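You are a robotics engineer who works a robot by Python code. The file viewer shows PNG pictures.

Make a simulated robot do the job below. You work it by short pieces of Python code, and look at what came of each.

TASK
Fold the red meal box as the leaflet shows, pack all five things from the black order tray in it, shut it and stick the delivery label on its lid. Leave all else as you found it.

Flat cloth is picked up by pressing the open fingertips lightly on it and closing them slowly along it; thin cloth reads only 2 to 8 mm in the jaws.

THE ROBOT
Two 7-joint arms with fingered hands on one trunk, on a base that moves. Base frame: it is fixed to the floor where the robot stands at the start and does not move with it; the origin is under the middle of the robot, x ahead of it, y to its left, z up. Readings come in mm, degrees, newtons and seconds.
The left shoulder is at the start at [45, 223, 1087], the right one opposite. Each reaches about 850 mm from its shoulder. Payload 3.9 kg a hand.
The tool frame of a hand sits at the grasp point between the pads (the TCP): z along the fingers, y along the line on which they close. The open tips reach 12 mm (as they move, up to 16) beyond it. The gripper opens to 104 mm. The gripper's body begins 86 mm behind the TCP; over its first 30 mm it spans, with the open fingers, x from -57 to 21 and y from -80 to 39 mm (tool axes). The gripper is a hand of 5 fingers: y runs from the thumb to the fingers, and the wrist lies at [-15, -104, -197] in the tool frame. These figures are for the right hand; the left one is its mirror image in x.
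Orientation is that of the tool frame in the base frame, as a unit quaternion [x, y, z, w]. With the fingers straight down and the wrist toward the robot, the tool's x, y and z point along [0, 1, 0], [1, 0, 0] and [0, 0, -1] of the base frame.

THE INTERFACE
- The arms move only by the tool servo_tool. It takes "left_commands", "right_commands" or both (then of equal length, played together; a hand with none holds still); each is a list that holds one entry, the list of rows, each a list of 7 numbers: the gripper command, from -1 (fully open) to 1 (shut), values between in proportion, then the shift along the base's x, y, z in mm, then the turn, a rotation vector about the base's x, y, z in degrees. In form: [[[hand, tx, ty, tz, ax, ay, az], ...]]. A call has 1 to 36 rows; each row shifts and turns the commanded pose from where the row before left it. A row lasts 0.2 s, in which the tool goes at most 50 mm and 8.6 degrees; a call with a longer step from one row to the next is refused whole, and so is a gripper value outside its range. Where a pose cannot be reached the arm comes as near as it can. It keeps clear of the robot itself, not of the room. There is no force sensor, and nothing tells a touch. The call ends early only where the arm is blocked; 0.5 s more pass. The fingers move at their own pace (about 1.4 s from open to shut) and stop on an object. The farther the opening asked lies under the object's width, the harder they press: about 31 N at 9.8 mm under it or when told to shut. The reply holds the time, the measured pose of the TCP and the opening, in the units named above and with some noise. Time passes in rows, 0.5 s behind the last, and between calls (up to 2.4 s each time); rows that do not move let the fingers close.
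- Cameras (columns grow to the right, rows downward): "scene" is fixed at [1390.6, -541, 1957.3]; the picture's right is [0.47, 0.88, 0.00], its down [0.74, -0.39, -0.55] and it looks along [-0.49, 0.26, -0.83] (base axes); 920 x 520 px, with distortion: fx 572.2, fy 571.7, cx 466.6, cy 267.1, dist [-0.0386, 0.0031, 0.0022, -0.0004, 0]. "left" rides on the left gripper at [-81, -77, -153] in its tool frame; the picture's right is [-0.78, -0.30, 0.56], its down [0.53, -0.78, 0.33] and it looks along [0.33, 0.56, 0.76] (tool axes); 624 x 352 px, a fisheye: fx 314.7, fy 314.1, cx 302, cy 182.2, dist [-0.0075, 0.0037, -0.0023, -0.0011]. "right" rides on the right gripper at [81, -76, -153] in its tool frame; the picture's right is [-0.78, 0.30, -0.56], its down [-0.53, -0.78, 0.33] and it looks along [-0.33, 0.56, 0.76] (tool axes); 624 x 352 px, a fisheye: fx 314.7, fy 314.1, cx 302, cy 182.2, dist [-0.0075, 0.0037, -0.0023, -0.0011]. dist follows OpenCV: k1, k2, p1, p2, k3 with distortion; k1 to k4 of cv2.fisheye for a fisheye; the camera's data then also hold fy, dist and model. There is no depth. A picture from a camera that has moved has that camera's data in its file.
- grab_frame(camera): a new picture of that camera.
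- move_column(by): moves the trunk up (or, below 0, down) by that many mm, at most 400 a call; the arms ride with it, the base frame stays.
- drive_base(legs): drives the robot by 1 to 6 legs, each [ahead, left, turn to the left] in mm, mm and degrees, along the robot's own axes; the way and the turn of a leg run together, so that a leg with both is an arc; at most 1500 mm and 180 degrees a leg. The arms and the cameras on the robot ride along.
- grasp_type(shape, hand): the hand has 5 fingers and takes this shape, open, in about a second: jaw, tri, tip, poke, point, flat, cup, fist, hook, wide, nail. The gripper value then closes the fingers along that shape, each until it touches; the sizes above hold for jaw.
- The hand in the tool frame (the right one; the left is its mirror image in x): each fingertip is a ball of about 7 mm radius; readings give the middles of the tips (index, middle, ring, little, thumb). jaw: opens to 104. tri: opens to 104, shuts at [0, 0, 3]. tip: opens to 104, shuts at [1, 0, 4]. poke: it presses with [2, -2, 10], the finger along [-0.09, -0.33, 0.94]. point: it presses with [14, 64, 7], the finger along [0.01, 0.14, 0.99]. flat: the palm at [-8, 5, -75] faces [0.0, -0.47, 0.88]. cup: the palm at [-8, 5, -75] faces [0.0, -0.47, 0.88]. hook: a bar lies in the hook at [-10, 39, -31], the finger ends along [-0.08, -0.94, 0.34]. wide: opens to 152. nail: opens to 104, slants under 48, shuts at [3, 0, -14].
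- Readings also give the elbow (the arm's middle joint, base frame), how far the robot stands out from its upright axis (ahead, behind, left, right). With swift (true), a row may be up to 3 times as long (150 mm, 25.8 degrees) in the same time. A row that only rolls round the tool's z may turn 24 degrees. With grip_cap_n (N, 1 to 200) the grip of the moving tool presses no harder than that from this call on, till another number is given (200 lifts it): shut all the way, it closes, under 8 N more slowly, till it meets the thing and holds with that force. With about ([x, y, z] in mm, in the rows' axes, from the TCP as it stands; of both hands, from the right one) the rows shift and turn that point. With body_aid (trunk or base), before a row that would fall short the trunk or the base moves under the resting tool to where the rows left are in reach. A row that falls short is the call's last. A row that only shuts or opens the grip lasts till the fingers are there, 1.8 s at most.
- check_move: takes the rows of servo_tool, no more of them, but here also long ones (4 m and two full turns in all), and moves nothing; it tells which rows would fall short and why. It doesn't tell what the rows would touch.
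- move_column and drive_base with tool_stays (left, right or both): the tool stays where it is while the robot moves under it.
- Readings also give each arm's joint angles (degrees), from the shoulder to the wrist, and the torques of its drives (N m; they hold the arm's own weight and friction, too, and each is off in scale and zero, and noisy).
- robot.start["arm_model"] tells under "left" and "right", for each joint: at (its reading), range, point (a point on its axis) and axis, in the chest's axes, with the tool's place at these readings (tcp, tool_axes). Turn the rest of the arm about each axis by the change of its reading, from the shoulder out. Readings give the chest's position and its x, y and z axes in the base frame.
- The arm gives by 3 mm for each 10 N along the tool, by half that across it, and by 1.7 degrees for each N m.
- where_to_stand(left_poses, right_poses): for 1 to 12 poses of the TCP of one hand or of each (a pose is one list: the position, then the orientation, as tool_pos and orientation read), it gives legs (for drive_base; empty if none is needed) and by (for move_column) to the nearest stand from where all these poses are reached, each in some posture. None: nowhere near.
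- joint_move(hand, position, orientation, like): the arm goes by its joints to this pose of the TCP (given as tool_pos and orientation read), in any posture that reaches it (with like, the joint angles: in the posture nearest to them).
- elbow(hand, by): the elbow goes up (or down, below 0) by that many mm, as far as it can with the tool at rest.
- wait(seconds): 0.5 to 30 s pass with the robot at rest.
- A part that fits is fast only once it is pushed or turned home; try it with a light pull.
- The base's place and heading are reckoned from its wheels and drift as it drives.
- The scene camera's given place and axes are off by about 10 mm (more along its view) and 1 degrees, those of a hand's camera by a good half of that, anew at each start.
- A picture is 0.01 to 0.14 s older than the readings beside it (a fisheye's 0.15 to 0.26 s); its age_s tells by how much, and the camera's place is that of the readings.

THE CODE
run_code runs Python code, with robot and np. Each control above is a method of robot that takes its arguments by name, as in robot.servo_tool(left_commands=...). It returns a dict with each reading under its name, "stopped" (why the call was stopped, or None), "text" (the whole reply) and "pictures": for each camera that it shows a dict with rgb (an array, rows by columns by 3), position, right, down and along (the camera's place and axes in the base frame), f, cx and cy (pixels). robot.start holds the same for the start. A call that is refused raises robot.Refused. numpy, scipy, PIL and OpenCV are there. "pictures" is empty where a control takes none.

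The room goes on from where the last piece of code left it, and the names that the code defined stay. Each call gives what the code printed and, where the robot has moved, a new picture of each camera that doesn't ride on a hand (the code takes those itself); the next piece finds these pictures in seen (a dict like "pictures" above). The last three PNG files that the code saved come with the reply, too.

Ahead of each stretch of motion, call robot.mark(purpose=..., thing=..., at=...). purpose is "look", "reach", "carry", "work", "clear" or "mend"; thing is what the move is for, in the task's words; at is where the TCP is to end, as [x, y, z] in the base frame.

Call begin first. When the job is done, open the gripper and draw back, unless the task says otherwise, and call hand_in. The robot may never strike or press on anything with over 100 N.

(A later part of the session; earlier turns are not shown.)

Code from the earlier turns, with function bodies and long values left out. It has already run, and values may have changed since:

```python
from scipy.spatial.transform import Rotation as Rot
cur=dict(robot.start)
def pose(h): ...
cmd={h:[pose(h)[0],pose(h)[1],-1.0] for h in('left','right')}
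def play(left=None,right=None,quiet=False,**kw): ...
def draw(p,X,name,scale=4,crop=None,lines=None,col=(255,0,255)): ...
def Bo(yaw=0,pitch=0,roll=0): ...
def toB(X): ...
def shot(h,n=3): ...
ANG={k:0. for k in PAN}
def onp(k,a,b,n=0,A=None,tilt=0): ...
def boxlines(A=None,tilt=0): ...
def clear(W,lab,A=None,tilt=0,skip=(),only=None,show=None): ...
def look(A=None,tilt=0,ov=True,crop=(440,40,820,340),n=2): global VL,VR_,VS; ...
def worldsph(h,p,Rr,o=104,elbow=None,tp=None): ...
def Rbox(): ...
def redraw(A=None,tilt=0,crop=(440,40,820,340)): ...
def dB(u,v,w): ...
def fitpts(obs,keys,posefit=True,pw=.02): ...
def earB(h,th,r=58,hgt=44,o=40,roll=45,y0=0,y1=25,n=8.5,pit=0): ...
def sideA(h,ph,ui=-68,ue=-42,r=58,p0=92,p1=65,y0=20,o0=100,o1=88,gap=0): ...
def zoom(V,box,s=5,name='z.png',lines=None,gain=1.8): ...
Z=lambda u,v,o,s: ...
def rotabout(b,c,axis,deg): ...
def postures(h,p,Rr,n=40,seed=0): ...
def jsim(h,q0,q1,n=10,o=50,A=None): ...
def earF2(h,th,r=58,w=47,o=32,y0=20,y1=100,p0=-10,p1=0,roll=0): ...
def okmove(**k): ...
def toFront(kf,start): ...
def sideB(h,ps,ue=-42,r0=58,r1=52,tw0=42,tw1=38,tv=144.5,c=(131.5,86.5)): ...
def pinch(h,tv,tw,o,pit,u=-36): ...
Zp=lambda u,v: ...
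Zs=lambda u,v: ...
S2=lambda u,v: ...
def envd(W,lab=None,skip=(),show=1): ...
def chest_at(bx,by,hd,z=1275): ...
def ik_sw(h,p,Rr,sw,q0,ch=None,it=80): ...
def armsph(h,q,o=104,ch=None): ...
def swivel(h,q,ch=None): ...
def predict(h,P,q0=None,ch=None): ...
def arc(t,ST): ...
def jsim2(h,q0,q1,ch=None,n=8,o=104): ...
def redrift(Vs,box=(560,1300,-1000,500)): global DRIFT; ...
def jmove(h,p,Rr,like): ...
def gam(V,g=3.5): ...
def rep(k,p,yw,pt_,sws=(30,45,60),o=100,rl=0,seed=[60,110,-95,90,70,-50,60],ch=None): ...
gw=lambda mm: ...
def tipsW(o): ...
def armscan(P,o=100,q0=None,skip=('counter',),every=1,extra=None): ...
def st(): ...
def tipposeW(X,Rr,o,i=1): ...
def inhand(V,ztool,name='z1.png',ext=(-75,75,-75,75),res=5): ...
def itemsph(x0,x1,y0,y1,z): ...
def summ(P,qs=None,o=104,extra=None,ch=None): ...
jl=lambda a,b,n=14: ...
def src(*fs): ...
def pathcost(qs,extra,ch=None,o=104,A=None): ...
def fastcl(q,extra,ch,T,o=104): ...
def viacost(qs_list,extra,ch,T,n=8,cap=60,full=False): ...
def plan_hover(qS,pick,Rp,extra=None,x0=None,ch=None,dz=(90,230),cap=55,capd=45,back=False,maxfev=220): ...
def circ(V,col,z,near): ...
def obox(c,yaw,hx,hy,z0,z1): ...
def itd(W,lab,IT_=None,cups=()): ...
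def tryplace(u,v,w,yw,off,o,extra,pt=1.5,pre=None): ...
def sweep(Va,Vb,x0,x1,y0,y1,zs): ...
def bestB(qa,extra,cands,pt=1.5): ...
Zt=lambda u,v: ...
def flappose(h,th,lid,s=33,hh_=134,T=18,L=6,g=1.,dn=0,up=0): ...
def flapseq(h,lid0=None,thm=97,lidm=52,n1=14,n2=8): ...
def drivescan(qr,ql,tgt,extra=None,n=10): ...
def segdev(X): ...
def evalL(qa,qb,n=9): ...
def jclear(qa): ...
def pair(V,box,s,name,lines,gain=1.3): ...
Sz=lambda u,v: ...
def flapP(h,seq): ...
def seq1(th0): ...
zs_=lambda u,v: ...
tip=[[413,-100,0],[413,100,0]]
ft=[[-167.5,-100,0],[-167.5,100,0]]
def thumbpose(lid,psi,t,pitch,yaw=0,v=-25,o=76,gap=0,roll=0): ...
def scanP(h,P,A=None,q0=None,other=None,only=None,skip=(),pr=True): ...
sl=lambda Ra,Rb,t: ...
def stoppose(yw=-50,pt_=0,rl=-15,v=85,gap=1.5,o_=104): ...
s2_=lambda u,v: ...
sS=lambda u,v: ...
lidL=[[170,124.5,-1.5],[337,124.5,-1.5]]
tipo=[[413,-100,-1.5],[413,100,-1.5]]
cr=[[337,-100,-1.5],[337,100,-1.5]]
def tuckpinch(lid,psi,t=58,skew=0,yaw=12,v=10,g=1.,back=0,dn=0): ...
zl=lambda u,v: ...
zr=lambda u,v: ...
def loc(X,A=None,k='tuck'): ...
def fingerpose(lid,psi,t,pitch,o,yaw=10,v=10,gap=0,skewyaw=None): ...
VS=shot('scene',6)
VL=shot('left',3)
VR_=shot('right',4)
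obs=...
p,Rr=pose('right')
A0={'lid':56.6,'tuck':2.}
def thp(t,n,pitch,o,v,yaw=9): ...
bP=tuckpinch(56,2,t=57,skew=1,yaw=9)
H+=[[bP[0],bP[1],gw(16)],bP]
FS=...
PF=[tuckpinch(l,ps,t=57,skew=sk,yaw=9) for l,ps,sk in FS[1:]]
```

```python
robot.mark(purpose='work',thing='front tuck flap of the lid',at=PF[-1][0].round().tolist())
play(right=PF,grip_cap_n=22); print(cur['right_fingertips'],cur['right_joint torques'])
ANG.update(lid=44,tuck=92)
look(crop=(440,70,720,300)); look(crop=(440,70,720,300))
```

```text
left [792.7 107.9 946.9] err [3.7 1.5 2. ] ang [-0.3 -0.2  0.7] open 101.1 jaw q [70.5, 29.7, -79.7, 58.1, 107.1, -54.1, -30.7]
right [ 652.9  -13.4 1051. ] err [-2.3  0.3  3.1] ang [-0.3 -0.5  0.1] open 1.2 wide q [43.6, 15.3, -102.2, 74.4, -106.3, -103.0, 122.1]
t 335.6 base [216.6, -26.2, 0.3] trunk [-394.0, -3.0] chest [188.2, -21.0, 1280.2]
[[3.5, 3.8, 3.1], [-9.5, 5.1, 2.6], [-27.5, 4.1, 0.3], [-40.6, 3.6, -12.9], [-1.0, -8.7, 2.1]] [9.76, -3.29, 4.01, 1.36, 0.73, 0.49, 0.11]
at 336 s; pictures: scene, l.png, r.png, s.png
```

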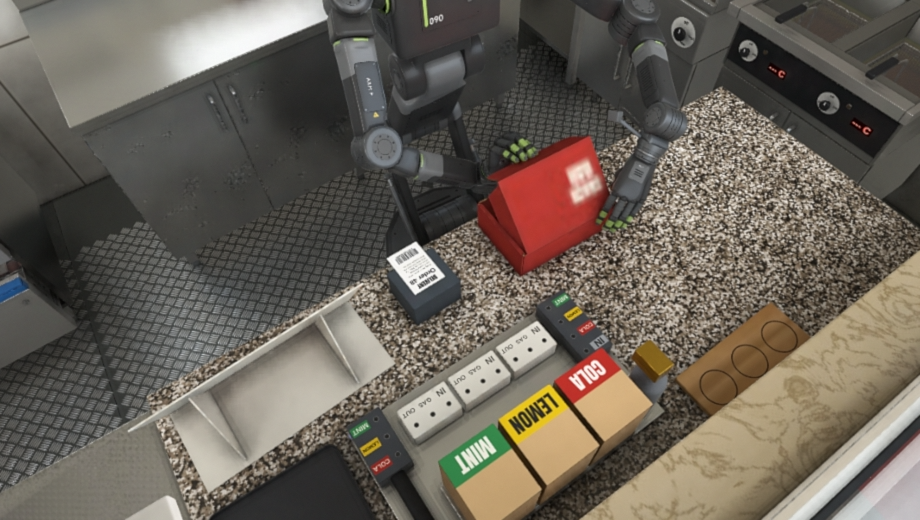

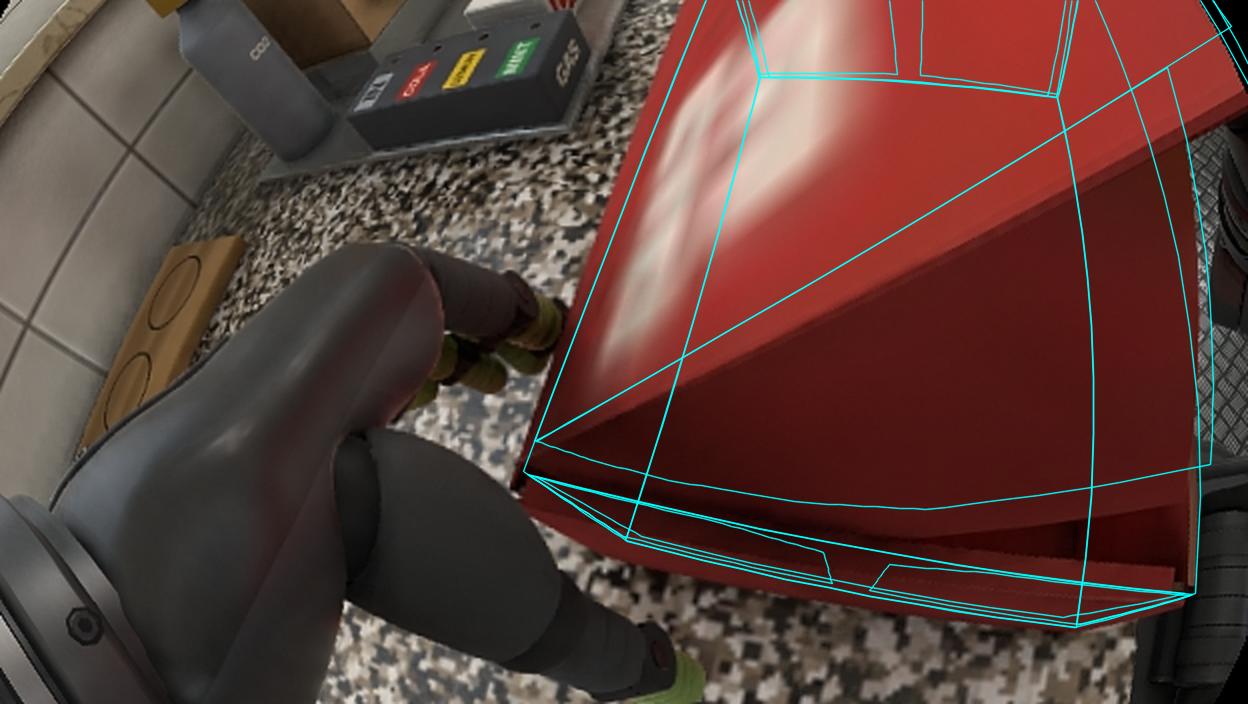

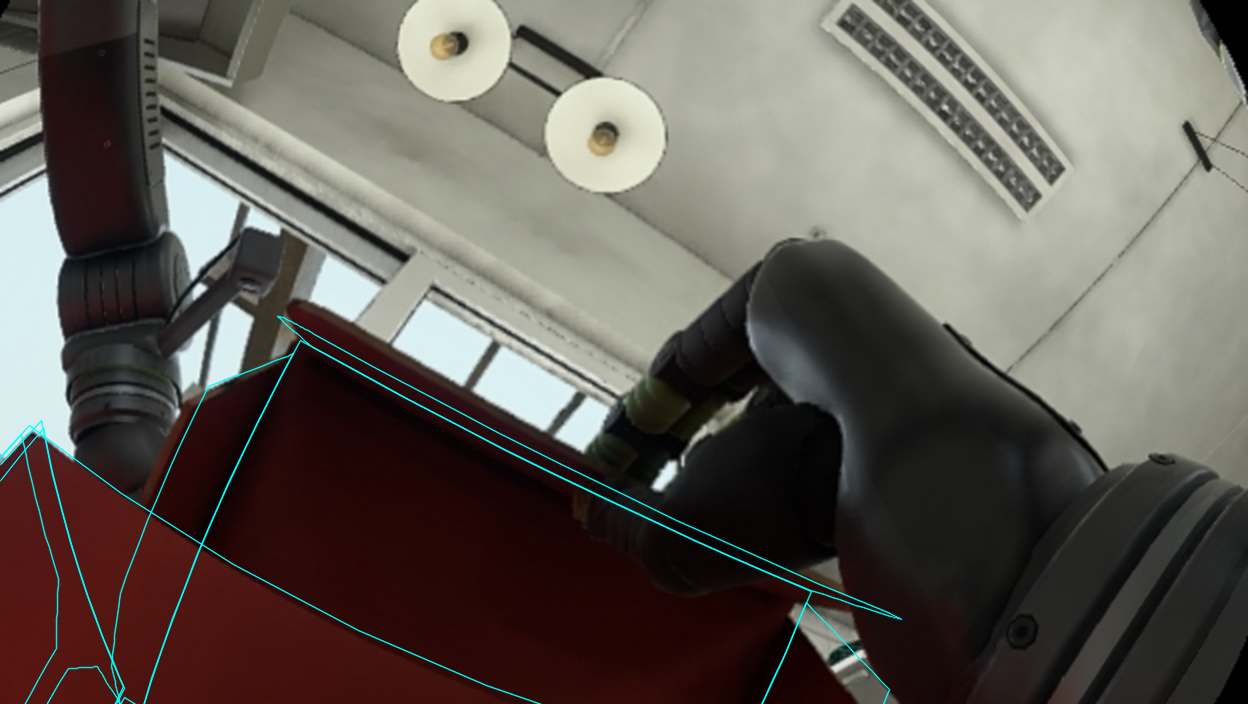

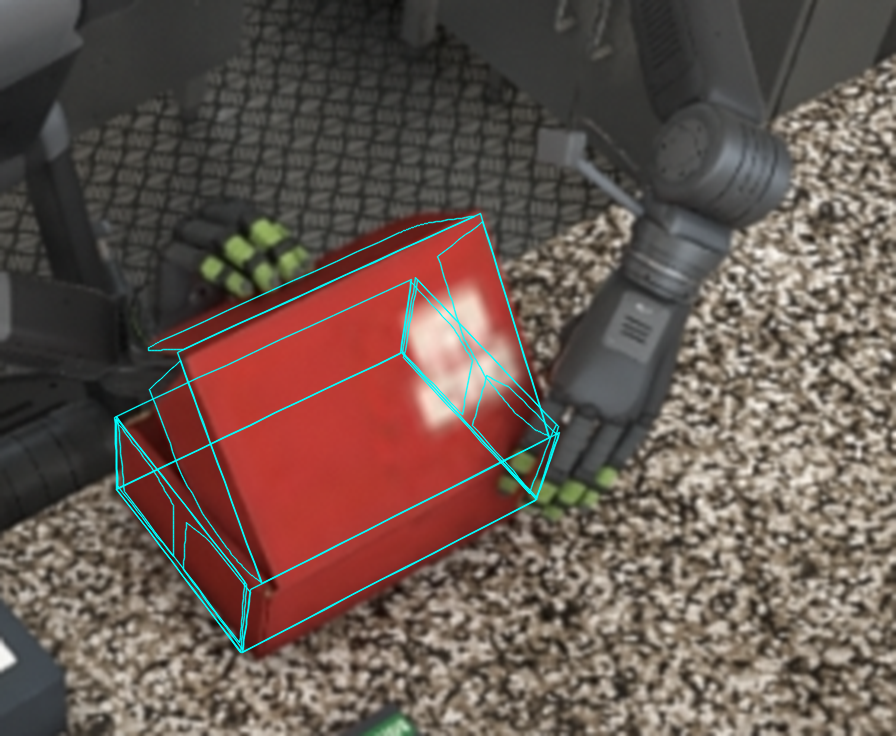

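```python
VS=shot('scene',8); VL=shot('left',4); VR_=shot('right',4)
q=dict(VS); q['rgb']=np.clip(VS['rgb']*1.5,0,255); draw(q,None,'z.png',7,(465,120,630,285))
q=dict(VL); q['rgb']=np.clip(VL['rgb']*2.2,0,255); draw(q,None,'z1.png',3.2,(230,0,624,352))
q=dict(VR_); q['rgb']=np.clip(255*(VR_['rgb']/255)**.55*1.2,0,255); draw(q,None,'z2.png',2.8,(0,130,470,352))
```

```text
at 336 s; pictures: z.png, z1.png, z2.png
```

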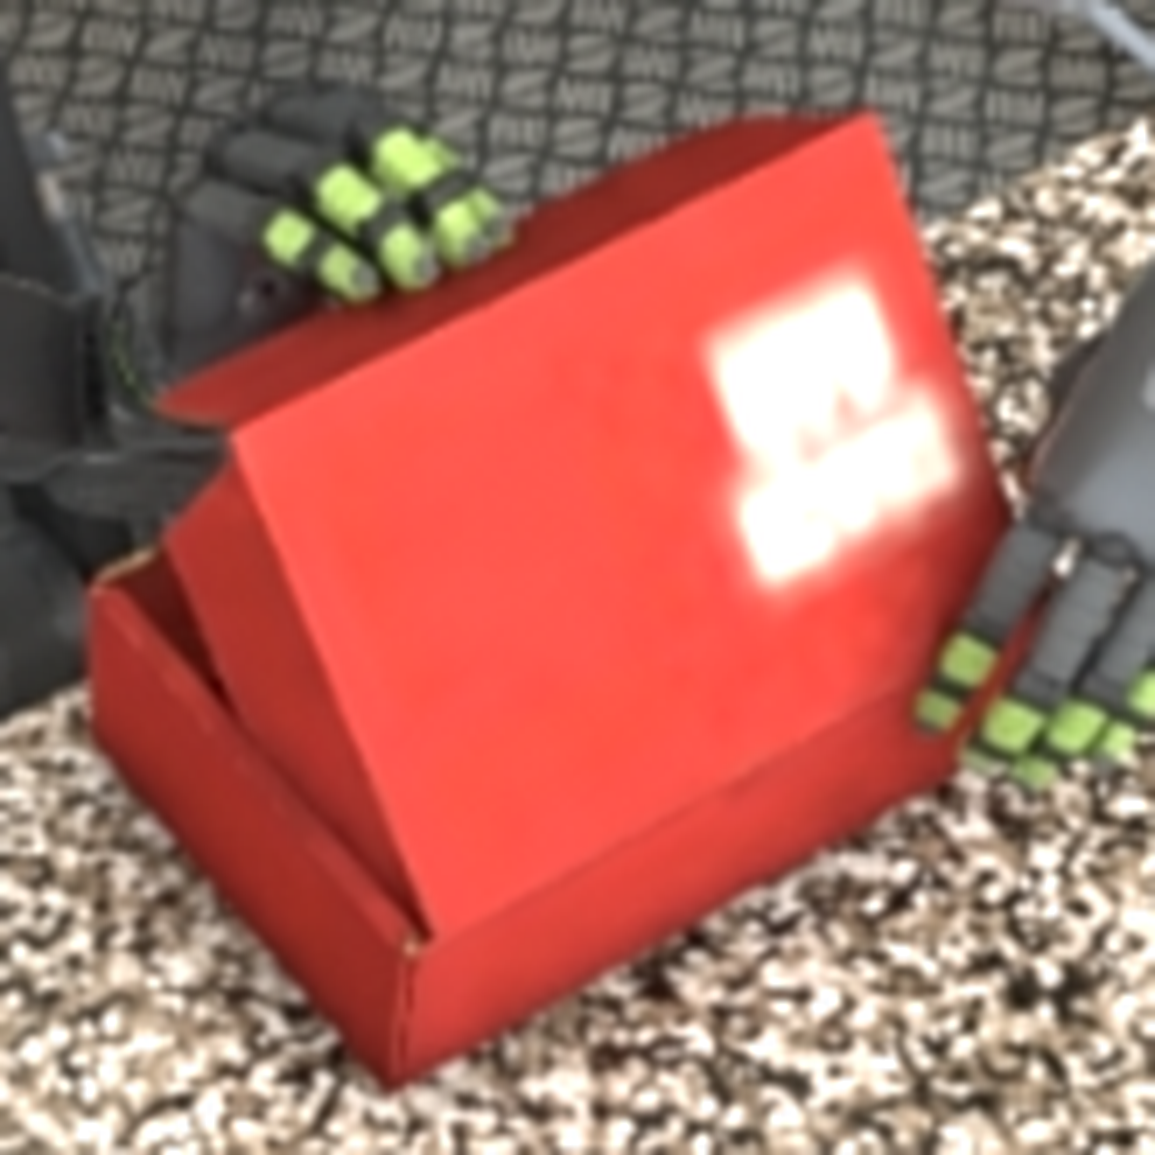

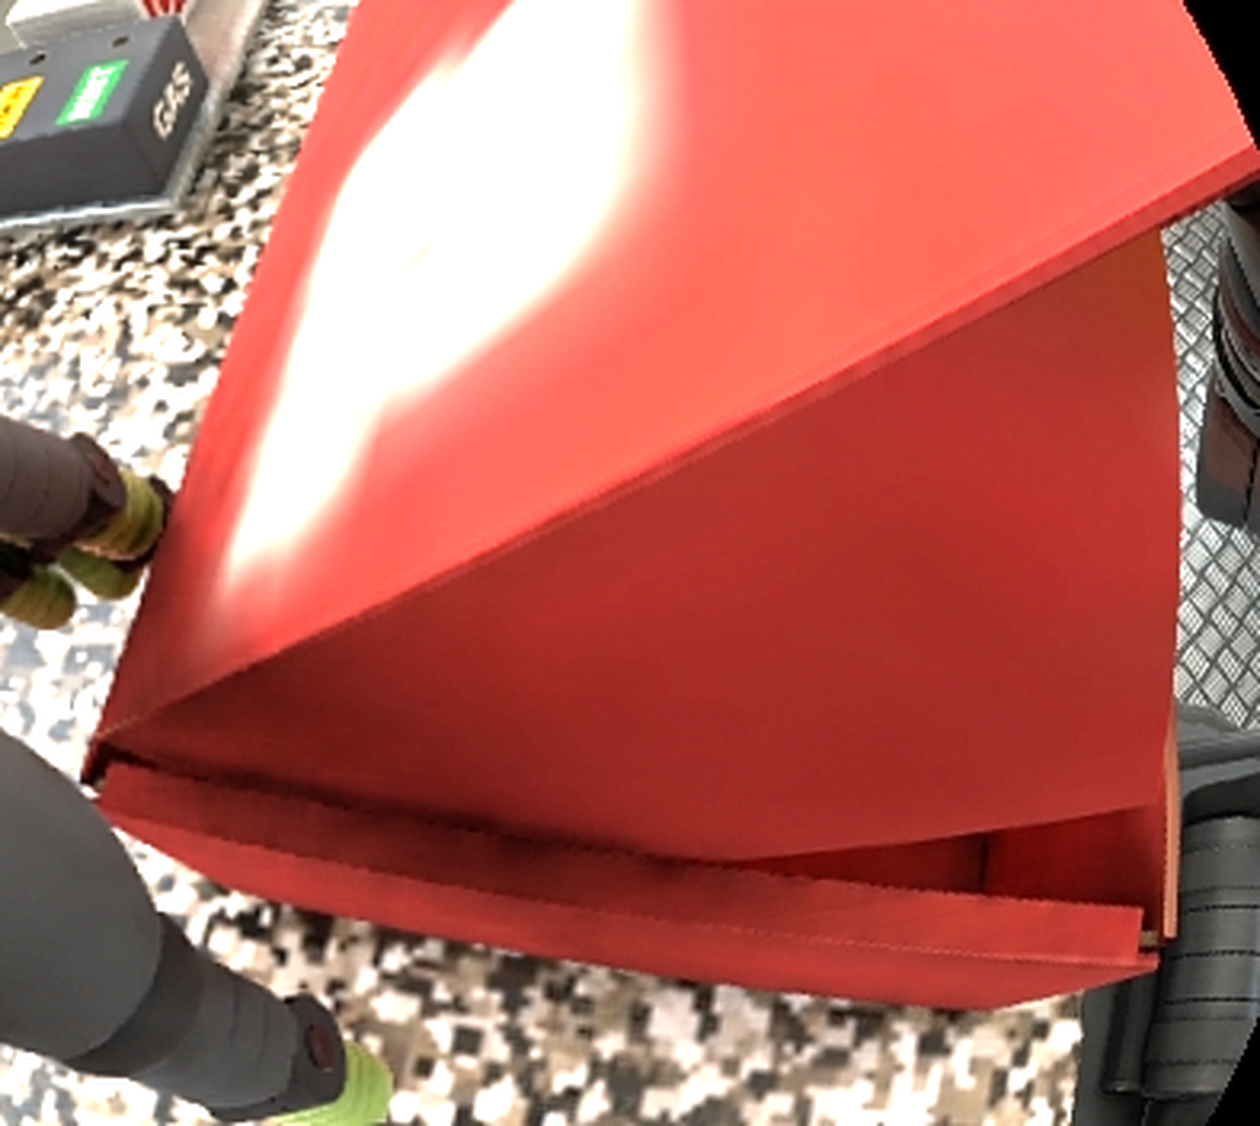

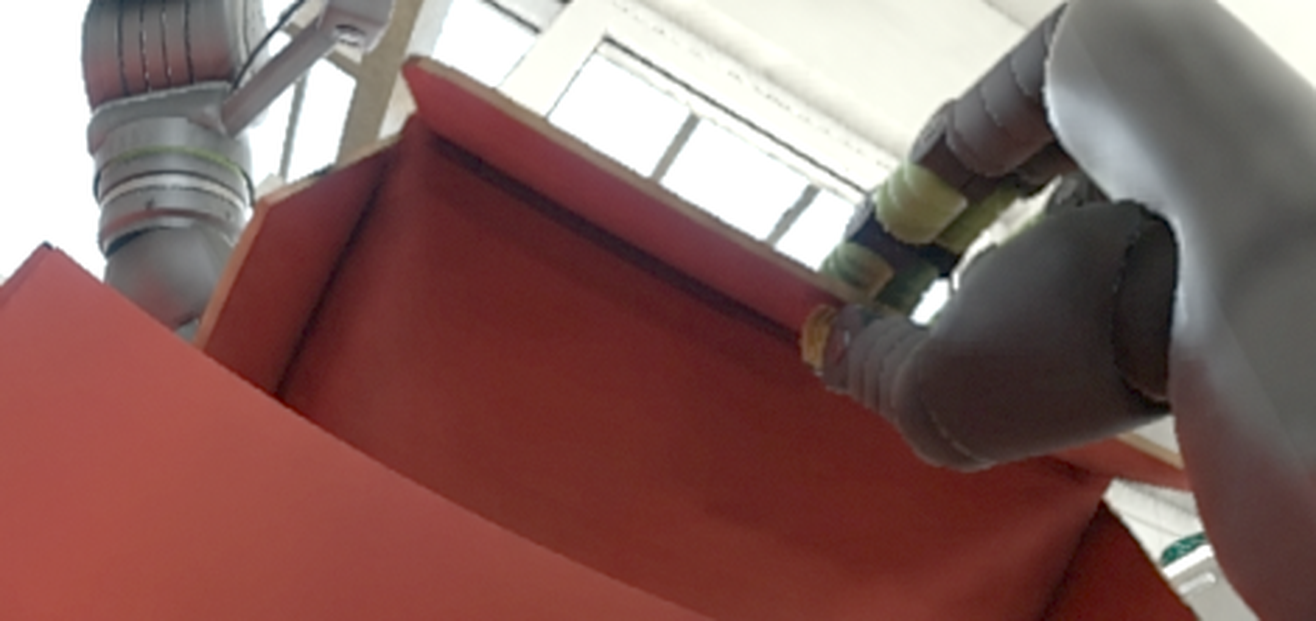

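```python
zl=lambda u,v: Z(u,v,(230,0),3.2); zr=lambda u,v: Z(u,v,(0,130),2.8); z7=lambda u,v: Z(u,v,(465,120),7)
hingeL=[[168.5,-100,-1.5],[168.5,100,-1.5]]
obs=[(VL,'lid',lidL,zl(500,545)),(VL,'lid',lidL,zl(1200,175)),(VL,'lid',[168.5,124,-1.5],zl(97,738)),(VL,'lid',hingeL,zl(235,330)),(VL,'lid',hingeL,zl(340,30)),(VL,'front',ft,zl(1172,760)),(VL,'front',ft,zl(1170,920)),
(VR_,'tuck',tip,zr(500,107)),(VR_,'tuck',tip,zr(800,272)),(VR_,'tuck',tip,zr(1150,450)),(VR_,'front',[[-167.5,-100,-1.5],[-167.5,100,-1.5]],zr(200,348)),(VR_,'front',[[-167.5,-100,-1.5],[-167.5,100,-1.5]],zr(650,595)),(VR_,'lid',[337,-123,1.5],zr(1108,480)),
(VS,'base',[88,-134,-1.5],z7(390,1090)),(VS,'base',[-88,-134,-1.5],z7(95,730)),(VS,'base',[[88,-100,-1.5],[88,100,-1.5]],z7(900,808)),(VS,'lid',[337,-123,-1.5],z7(232,436)),(VS,'lid',[337,123,-1.5],z7(873,112)),(VS,'tuck',tipo,z7(250,345)),(VS,'tuck',tipo,z7(650,160))]
fitpts(obs,['lid','tuck','back'])
p,Rr=pose('right'); print(loc(Rr.apply(cur['right_fingertips'])+p), toB(onp('tuck',413,0)).round(1), toB(onp('front',-167.5,0)).round(1),toB(onp('lid',168.5,0)).round(1))
redraw(crop=(440,70,720,300))
```

```text
rms 0.71 c [729.  -17.  880.2] yaw 3.9 {'lid': 44.9, 'tuck': 85.7, 'back': 88.0}
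[[ 58.4  12.7   6.1]
 [ 56.9  -0.2   7.3]
 [ 57.1 -18.4   6.7]
 [ 68.2 -33.    9.5]
 [ 62.    7.9  -5.8]] [-84.7   0.  159.5] [-89.3  -0.   82.5] [89.3  0.  83.5]
at 336 s; pictures: l.png, r.png, s.png
```

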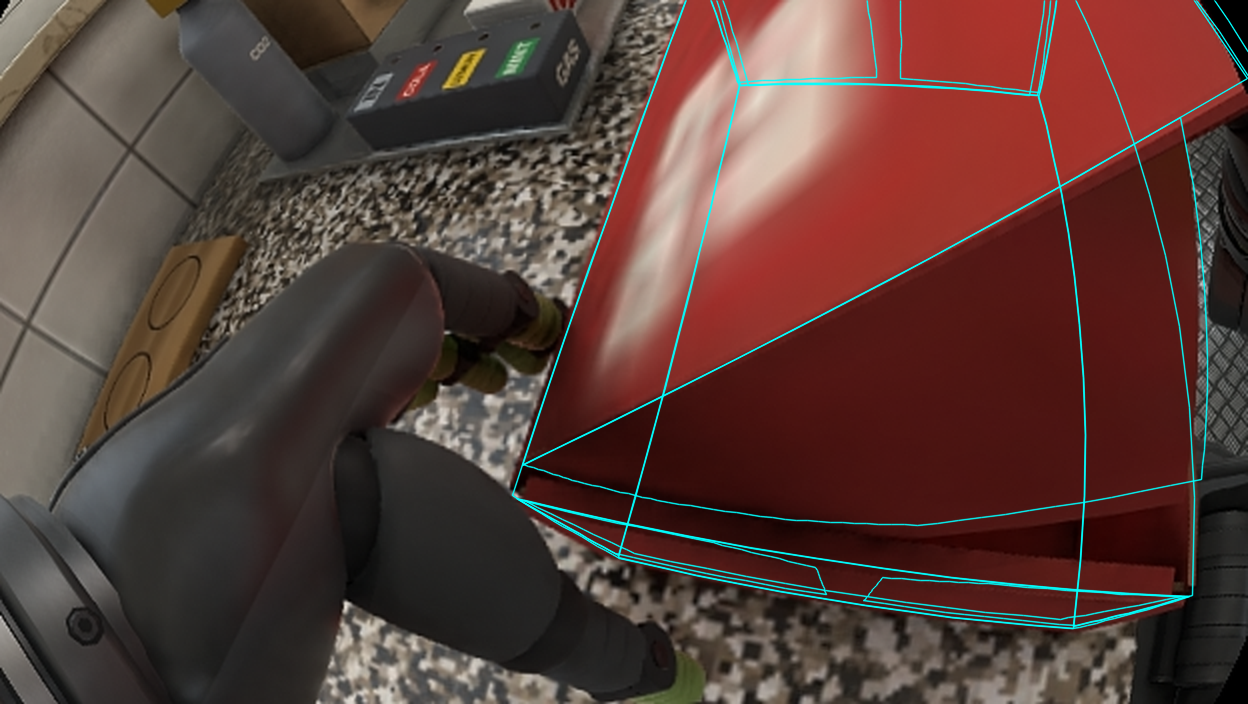

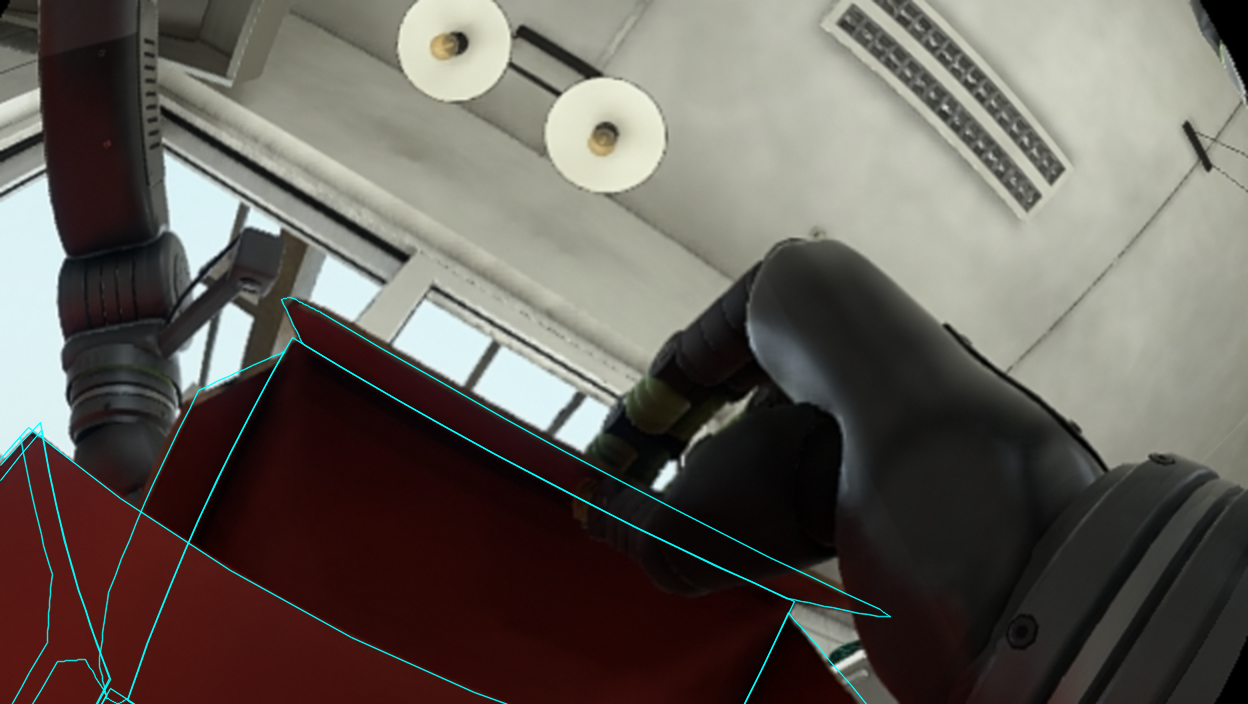

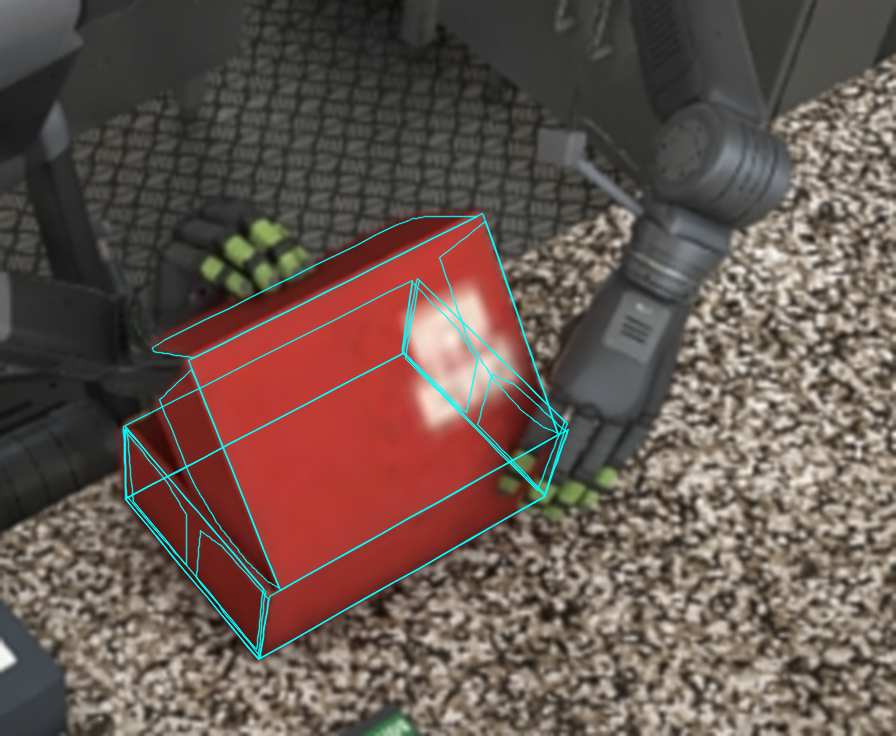

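```python
def fpush(lid,psi,t,pitch,o,yaw=7,v=6,gap=-1.):
    X=onp('tuck',337+t,v,-(1.8+7+gap),{'lid':lid,'tuck':psi}); Rr=Bo(0,pitch)
    Rr=Rr*Rot.from_euler('y',-yaw,degrees=True); tp=tipsW(o); f=(tp[0]+tp[1])/2*[0,1,1]
    return [X-Rr.apply(f),Rr,gw(o)]
b=cmd['right']; zz=b[1].apply([0,0,1]); print('pitch now',np.degrees(np.arctan2(zz[0],-zz[2])), [(y,np.degrees((fpush(45,86,57,113,0,yaw=y)[1]*b[1].inv()).magnitude()).round(1)) for y in(-9,0,7,9)])
p,Rr=pose('right'); ERR=p-b[0]; print(ERR)
SQ=[(45,86,57.5,112,12,7),(45,86.5,57,105,24,6),(45,87,56,97,34,5),(45,88,55,89,42,4),(45.5,89,54,81,46,3),(46,91,53,73,50,2),(47,94,51.5,66,54,1),(49,99,50,63,56,0),(52,105,49,62,56,0),(56,109,48,62,56,0),(60,110,47.5,62,56,0)]
SQ2=[(63,110,47,62,56,0),(66,109,47,62,56,0),(69,107,46.5,62,56,0),(71.5,105,46.5,62,56,0)]
PQ=[fpush(l,ps,t,pt_,o_,yaw=y) for l,ps,t,pt_,o_,y in SQ+SQ2]
As=[{'lid':x[0],'tuck':x[1]} for x in SQ+SQ2]
print([round(np.degrees((b[1]*a[1].inv()).magnitude()),1) for a,b in zip([cmd['right']]+PQ[:-1],PQ)])
qs=predict('right',PQ)
for b,A,q,x in zip(PQ,As,qs,SQ+SQ2):
    W,lab=armsph('right',q,x[4]); tp=b[1].apply(tipsW(x[4]))+b[0]
    print(x[:2],toB(b[0]).round(),q.round().astype(int).tolist(),'tip',toB(onp('tuck',413,0,0,A)).round()[[0,2]],'thumb',toB(tp[4]).round()[[0,2]],clear(W,lab,A,only=['tuck'],skip=['tip0','tip1','tip2','tip3']),clear(W,lab,A,only=['front']),envd(W,lab))
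print(okmove(right=PQ))
```

```text
pitch now 113.11500032566788 [(-9, np.float64(2.2)), (0, np.float64(7.0)), (7, np.float64(14.0)), (9, np.float64(16.0))]
[-2.3  0.3  3.1]
[np.float64(14.0), np.float64(7.1), np.float64(8.1), np.float64(8.1), np.float64(8.1), np.float64(8.1), np.float64(7.1), np.float64(3.2), np.float64(1.0), np.float64(0.0), np.float64(0.0), np.float64(0.0), np.float64(0.0), np.float64(0.0), np.float64(0.0)]
(45, 86) [-74.   6. 163.] [39, 8, -97, 68, -103, -109, 116] tip [-85. 159.] thumb [-66. 151.] (4.3, 'f0', 'tuck') (13.3, 'thumb', 'front') (49, 'counter', 'wrist')
(45, 86.5) [-73.   6. 157.] [38, 11, -97, 75, -100, -105, 113] tip [-84. 158.] thumb [-66. 138.] (4.6, 'f0', 'tuck') (14.3, 'thumb', 'front') (66, 'counter', 'wrist')
(45, 87) [-74.   6. 152.] [38, 14, -96, 83, -95, -100, 109] tip [-84. 158.] thumb [-69. 128.] (5.0, 'f0', 'tuck') (18.7, 'thumb', 'front') (80, 'counter', 'thumb')
(45, 88) [-76.   6. 149.] [37, 17, -95, 91, -89, -96, 105] tip [-83. 157.] thumb [-74. 119.] (5.3, 'f0', 'tuck') (20.0, 'thumb', 'front') (88, 'counter', 'thumb')
(45.5, 89) [-80.   6. 146.] [36, 19, -94, 99, -82, -92, 100] tip [-83. 154.] thumb [-82. 115.] (5.7, 'f0', 'tuck') (21.4, 'thumb', 'front') (94, 'counter', 'thumb')
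(46, 91) [-84.   6. 143.] [36, 21, -92, 106, -75, -89, 95] tip [-81. 151.] thumb [-91. 111.] (6.0, 'f0', 'tuck') (20.5, 'tip4', 'front') (101, 'counter', 'thumb')
(47, 94) [-87.   6. 139.] [36, 22, -91, 111, -68, -88, 92] tip [-80. 145.] thumb [-99. 106.] (6.1, 'f0', 'tuck') (17.6, 'tip4', 'front') (99, 'counter', 'thumb')
(49, 99) [-88.   6. 132.] [36, 23, -90, 112, -65, -87, 91] tip [-76. 135.] thumb [-102.   99.] (5.6, 'f1', 'tuck') (12.3, 'tip4', 'front') (92, 'counter', 'tip4')
(52, 105) [-87.   6. 121.] [35, 23, -90, 111, -64, -86, 92] tip [-72. 123.] thumb [-102.   89.] (5.2, 'f1', 'tuck') (6.0, 'tip4', 'front') (82, 'counter', 'tip4')
(56, 109) [-88.   6. 110.] [34, 22, -91, 109, -65, -86, 94] tip [-69. 110.] thumb [-103.   77.] (4.7, 'f1', 'tuck') (5.8, 'tip4', 'front') (70, 'counter', 'tip4')
(60, 110) [-91.   6.  99.] [34, 22, -92, 107, -66, -86, 96] tip [-69.  98.] thumb [-106.   66.] (4.3, 'f1', 'tuck') (8.8, 'tip4', 'front') (59, 'counter', 'tip4')
(63, 110) [-93.   6.  91.] [33, 22, -92, 106, -67, -86, 97] tip [-70.  90.] thumb [-108.   58.] (4.1, 'f1', 'tuck') (11.1, 'tip4', 'front') (51, 'counter', 'tip4')
(66, 109) [-95.   6.  82.] [32, 22, -92, 105, -68, -86, 98] tip [-71.  82.] thumb [-110.   49.] (3.9, 'f1', 'tuck') (13.8, 'tip4', 'front') (43, 'counter', 'tip4')
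(69, 107) [-98.   6.  75.] [32, 22, -93, 104, -69, -86, 99] tip [-74.  74.] thumb [-113.   42.] (3.8, 'f1', 'tuck') (16.0, 'tip0', 'front') (35, 'counter', 'tip4')
(71.5, 105) [-100.    6.   68.] [31, 22, -93, 103, -69, -87, 100] tip [-76.  67.] thumb [-115.   35.] (3.8, 'f1', 'tuck') (8.8, 'tip0', 'front') (28, 'counter', 'tip4')
(True, 'every row is in reach')
at 336 s; pictures: scene
```

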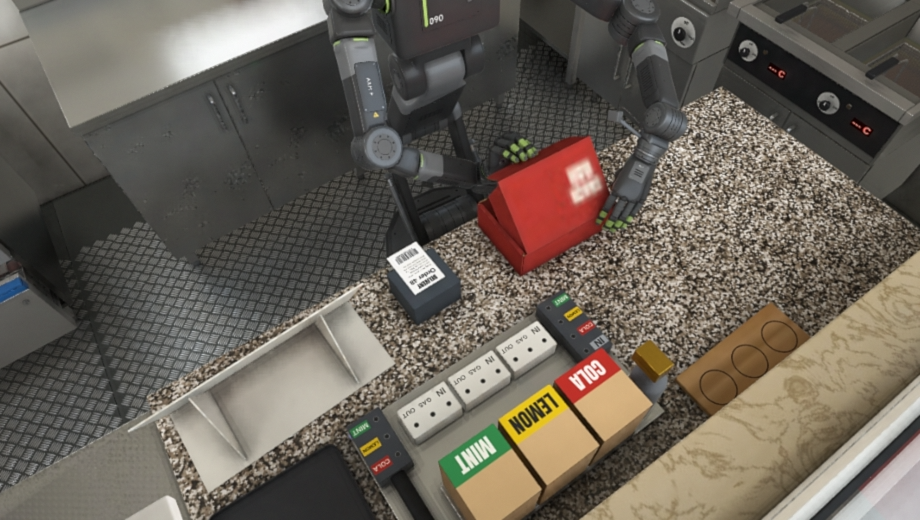

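```python
SQ=[(45,86,57.5,111,12,-7),(45,86.5,57,104,24,-6),(45,87,56,96,34,-5),(45,88,55,88,42,-4),(45.5,89,54,80,46,-3),(46,91,53,72,50,-2),(47,94,51.5,65,54,-1),(49,99,50,60,56,0),(52,105,49,58,56,0),(56,109,48,58,56,0),(60,110,47.5,58,56,0)]
OFF=np.array([2.,0,-2.5])
PQ=[fpush(l,ps,t,pt_,o_,yaw=y) for l,ps,t,pt_,o_,y in SQ]
for b,x in list(zip(PQ,SQ))[6:]:
    A={'lid':x[0],'tuck':x[1]}; W,lab=worldsph('right',b[0],b[1],x[4]); print(clear(W,lab,A,only=['tuck'],skip=['tip0','tip1','tip2','tip3']),clear(W,lab,A,only=['front']))
PQ=[[b[0]+OFF,b[1],b[2]] for b in PQ]
print([round(np.degrees((b[1]*a[1].inv()).magnitude()),1) for a,b in zip([cmd['right']]+PQ[:-1],PQ)],(PQ[0][0]-cmd['right'][0]).round(1))
bl=cmd['left']; PL=[[bl[0]+dB(-1.5*min(1,i/6),0,0),bl[1],bl[2]] for i in range(len(PQ))]
ok=okmove(right=PQ); print(ok)
if ok[0]:
    robot.mark(purpose='work',thing='front tuck flap of the lid',at=PQ[-1][0].round().tolist())
    play(right=PQ,grip_cap_n=200); print(cur['right_fingertips'])
    ANG.update(lid=60,tuck=110)
    look(crop=(440,70,720,300)); look(crop=(440,70,720,300))
```

```text
(5.7, 'f1', 'tuck') (18.5, 'tip4', 'front')
(5.5, 'f1', 'tuck') (15.8, 'tip4', 'front')
(4.9, 'f1', 'tuck') (11.0, 'tip4', 'front')
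(4.4, 'f1', 'tuck') (10.0, 'tip4', 'front')
(4.0, 'f1', 'tuck') (12.9, 'tip4', 'front')
[np.float64(2.2), np.float64(7.1), np.float64(8.1), np.float64(8.1), np.float64(8.1), np.float64(8.1), np.float64(7.1), np.float64(5.1), np.float64(2.0), np.float64(0.0), np.float64(0.0)] [ 1.4 -2.8 -7.2]
(True, 'every row is in reach')
left [790.2 107.2 946.6] err [1.2 0.8 1.7] ang [-0.1 -0.2  0.2] open 101.0 jaw q [70.4, 29.5, -79.7, 58.0, 107.3, -54.5, -31.2]
right [636.  -17.2 981.1] err [-2.1  0.2  3.2] ang [ 0.1 -0.2  0.1] open 56.6 wide q [33.6, 22.9, -89.9, 111.2, -61.8, -85.5, 92.0]
t 338.4 base [216.5, -26.2, 0.4] trunk [-394.0, -3.0] chest [186.5, -19.8, 1278.9]
[[6.4, 36.0, 3.8], [-10.8, 34.6, 3.7], [-27.8, 34.6, 0.3], [-43.5, 36.9, -12.0], [0.1, -35.9, 3.0]]
at 338 s; pictures: scene, l.png, r.png, s.png
```

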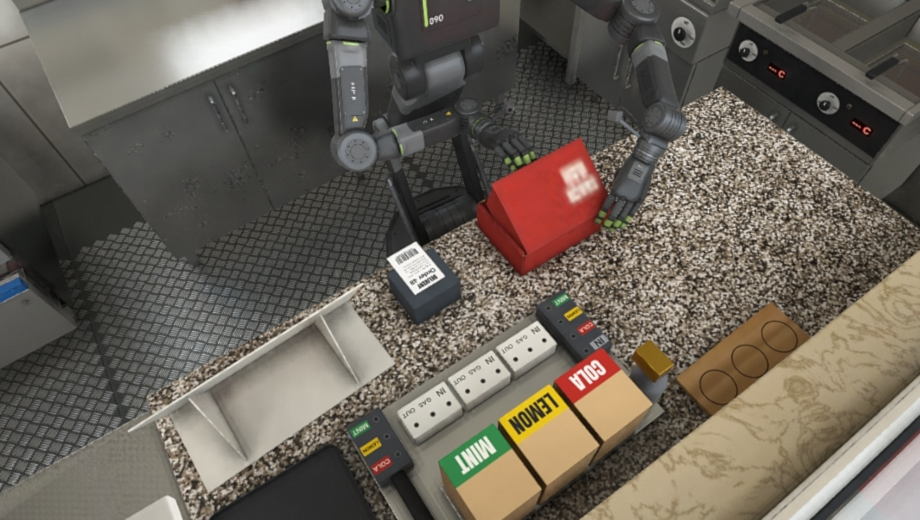

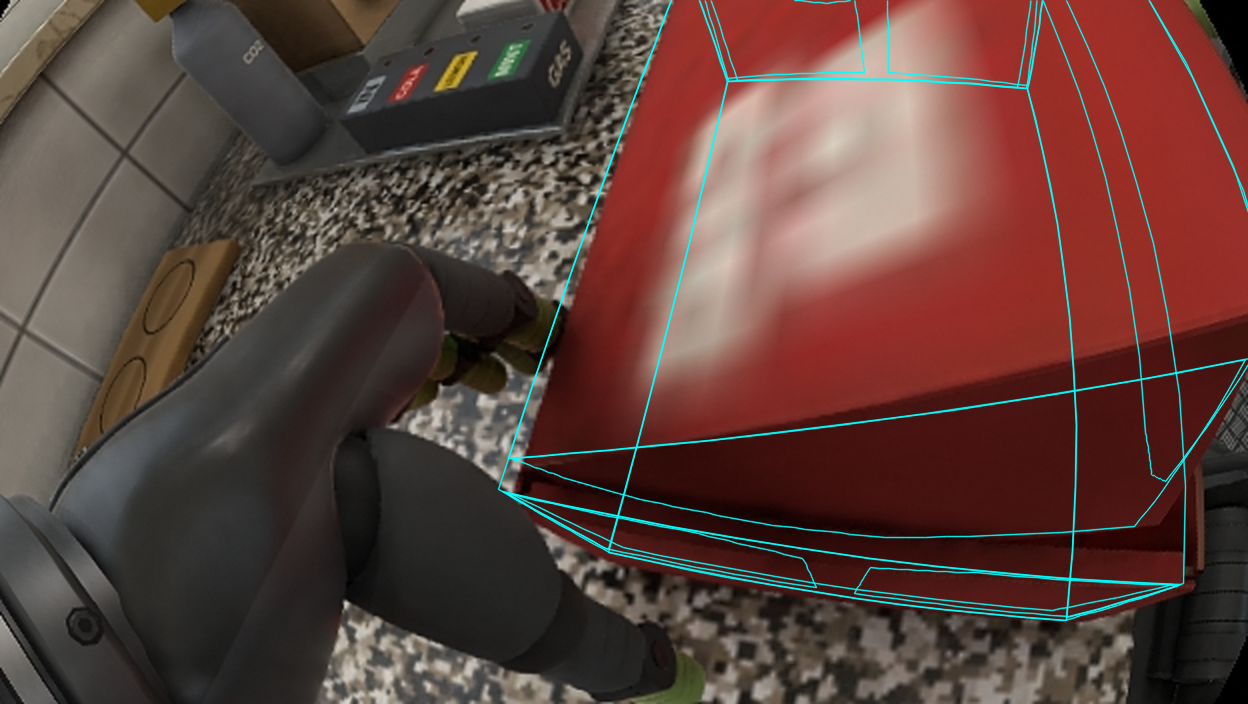

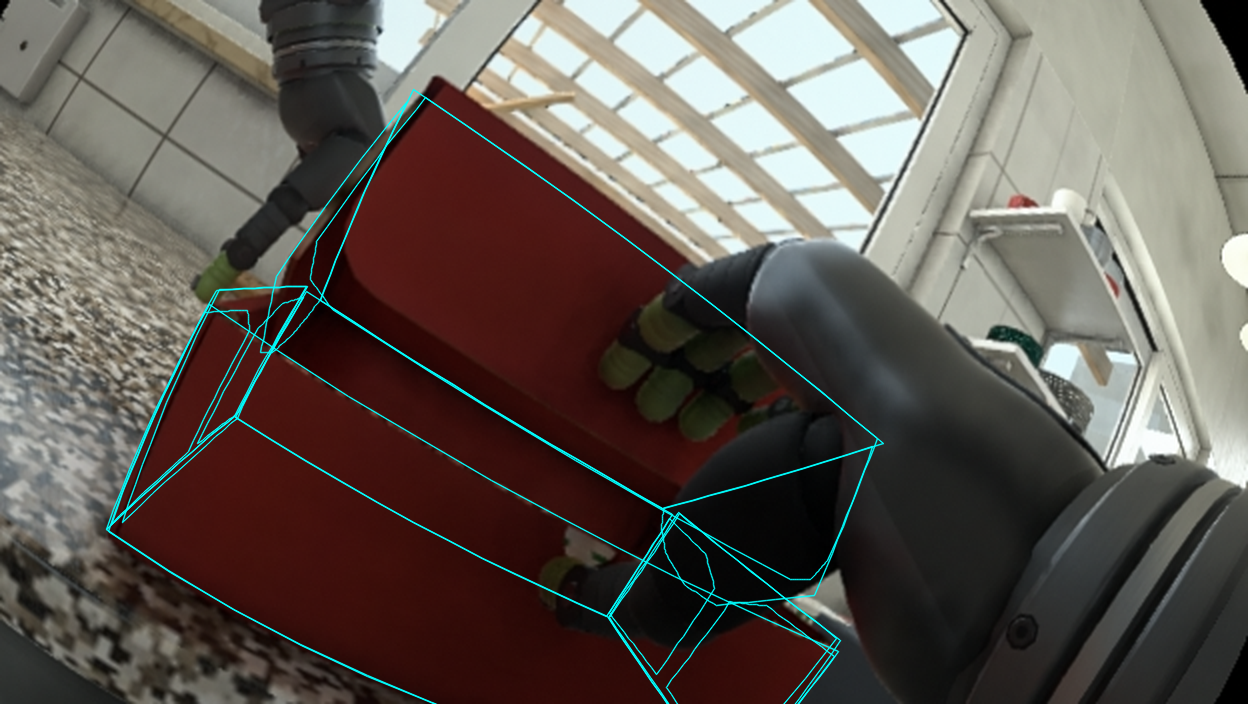

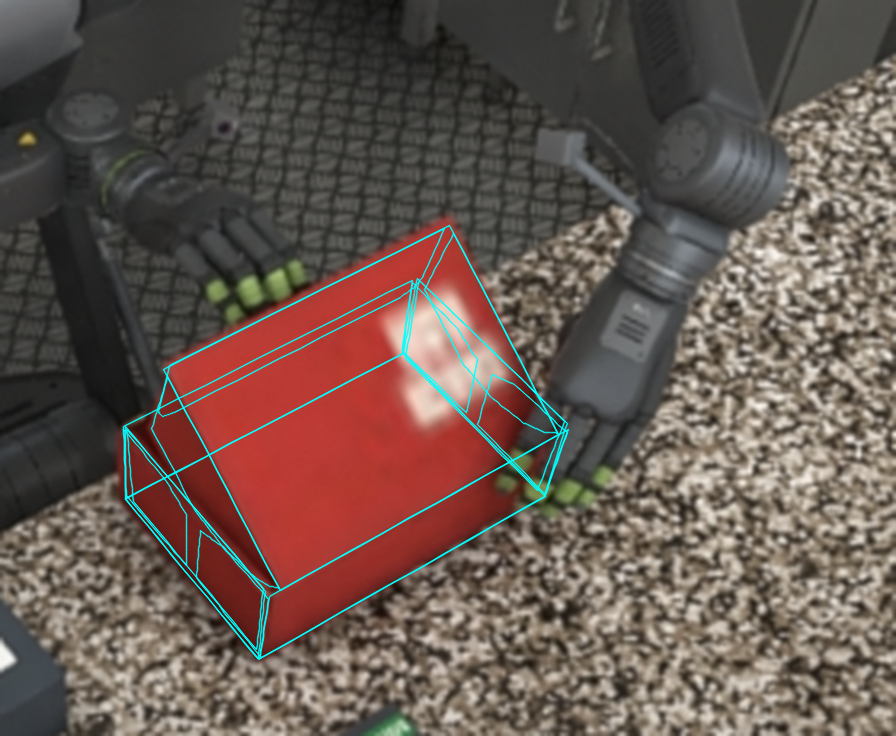

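```python
VS=shot('scene',6); VL=shot('left',3); VR_=shot('right',4)
fto=[[-167.5,-100,-1.5],[-167.5,100,-1.5]]; fb=[[-86.5,-100,-1.5],[-86.5,100,-1.5]]
obs=[(VL,'lid',lidL,s2_(700,441)),(VL,'lid',lidL,s2_(1200,326)),(VL,'lid',hingeL,s2_(590,255)),(VL,'lid',hingeL,s2_(665,40)),(VL,'front',ft,s2_(1201,480)),(VL,'front',ft,s2_(1200,560)),
(VR_,'tuck',tipo,s2_(420,325)),(VR_,'tuck',tipo,s2_(650,470)),(VR_,'lid',cr,s2_(540,143)),(VR_,'lid',cr,s2_(670,245)),(VR_,'front',ft,s2_(330,392)),(VR_,'front',ft,s2_(500,488)),(VR_,'front',fb,s2_(250,622)),
(VS,'base',[88,-134,-1.5],sS(256,657)),(VS,'base',[-88,-134,-1.5],sS(121,492)),(VS,'lid',[337,-123,-1.5],sS(166,366)),(VS,'lid',[337,123,-1.5],sS(449,214))]
fitpts(obs,['lid','tuck'])
p,Rr=pose('right'); print(loc(Rr.apply(cur['right_fingertips'])+p), toB(onp('tuck',413,0)).round(1))
redraw(crop=(440,70,720,300)); q=dict(VR_); q['rgb']=np.clip(255*(VR_['rgb']/255)**.55*1.2,0,255); draw(q,None,'r.png',2,lines=boxlines());
```

```text
rms 0.79 c [724.  -18.  880.2] yaw 4.1 {'lid': 56.5, 'tuck': 108.5}
[[ 54.6  13.5   1.8]
 [ 56.   -3.7   2.2]
 [ 55.1 -20.7   5.6]
 [ 49.8 -36.4  16.9]
 [123.9   7.3  21. ]] [-70.   -0.  108.5]
at 338 s; pictures: l.png, s.png, r.png
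```

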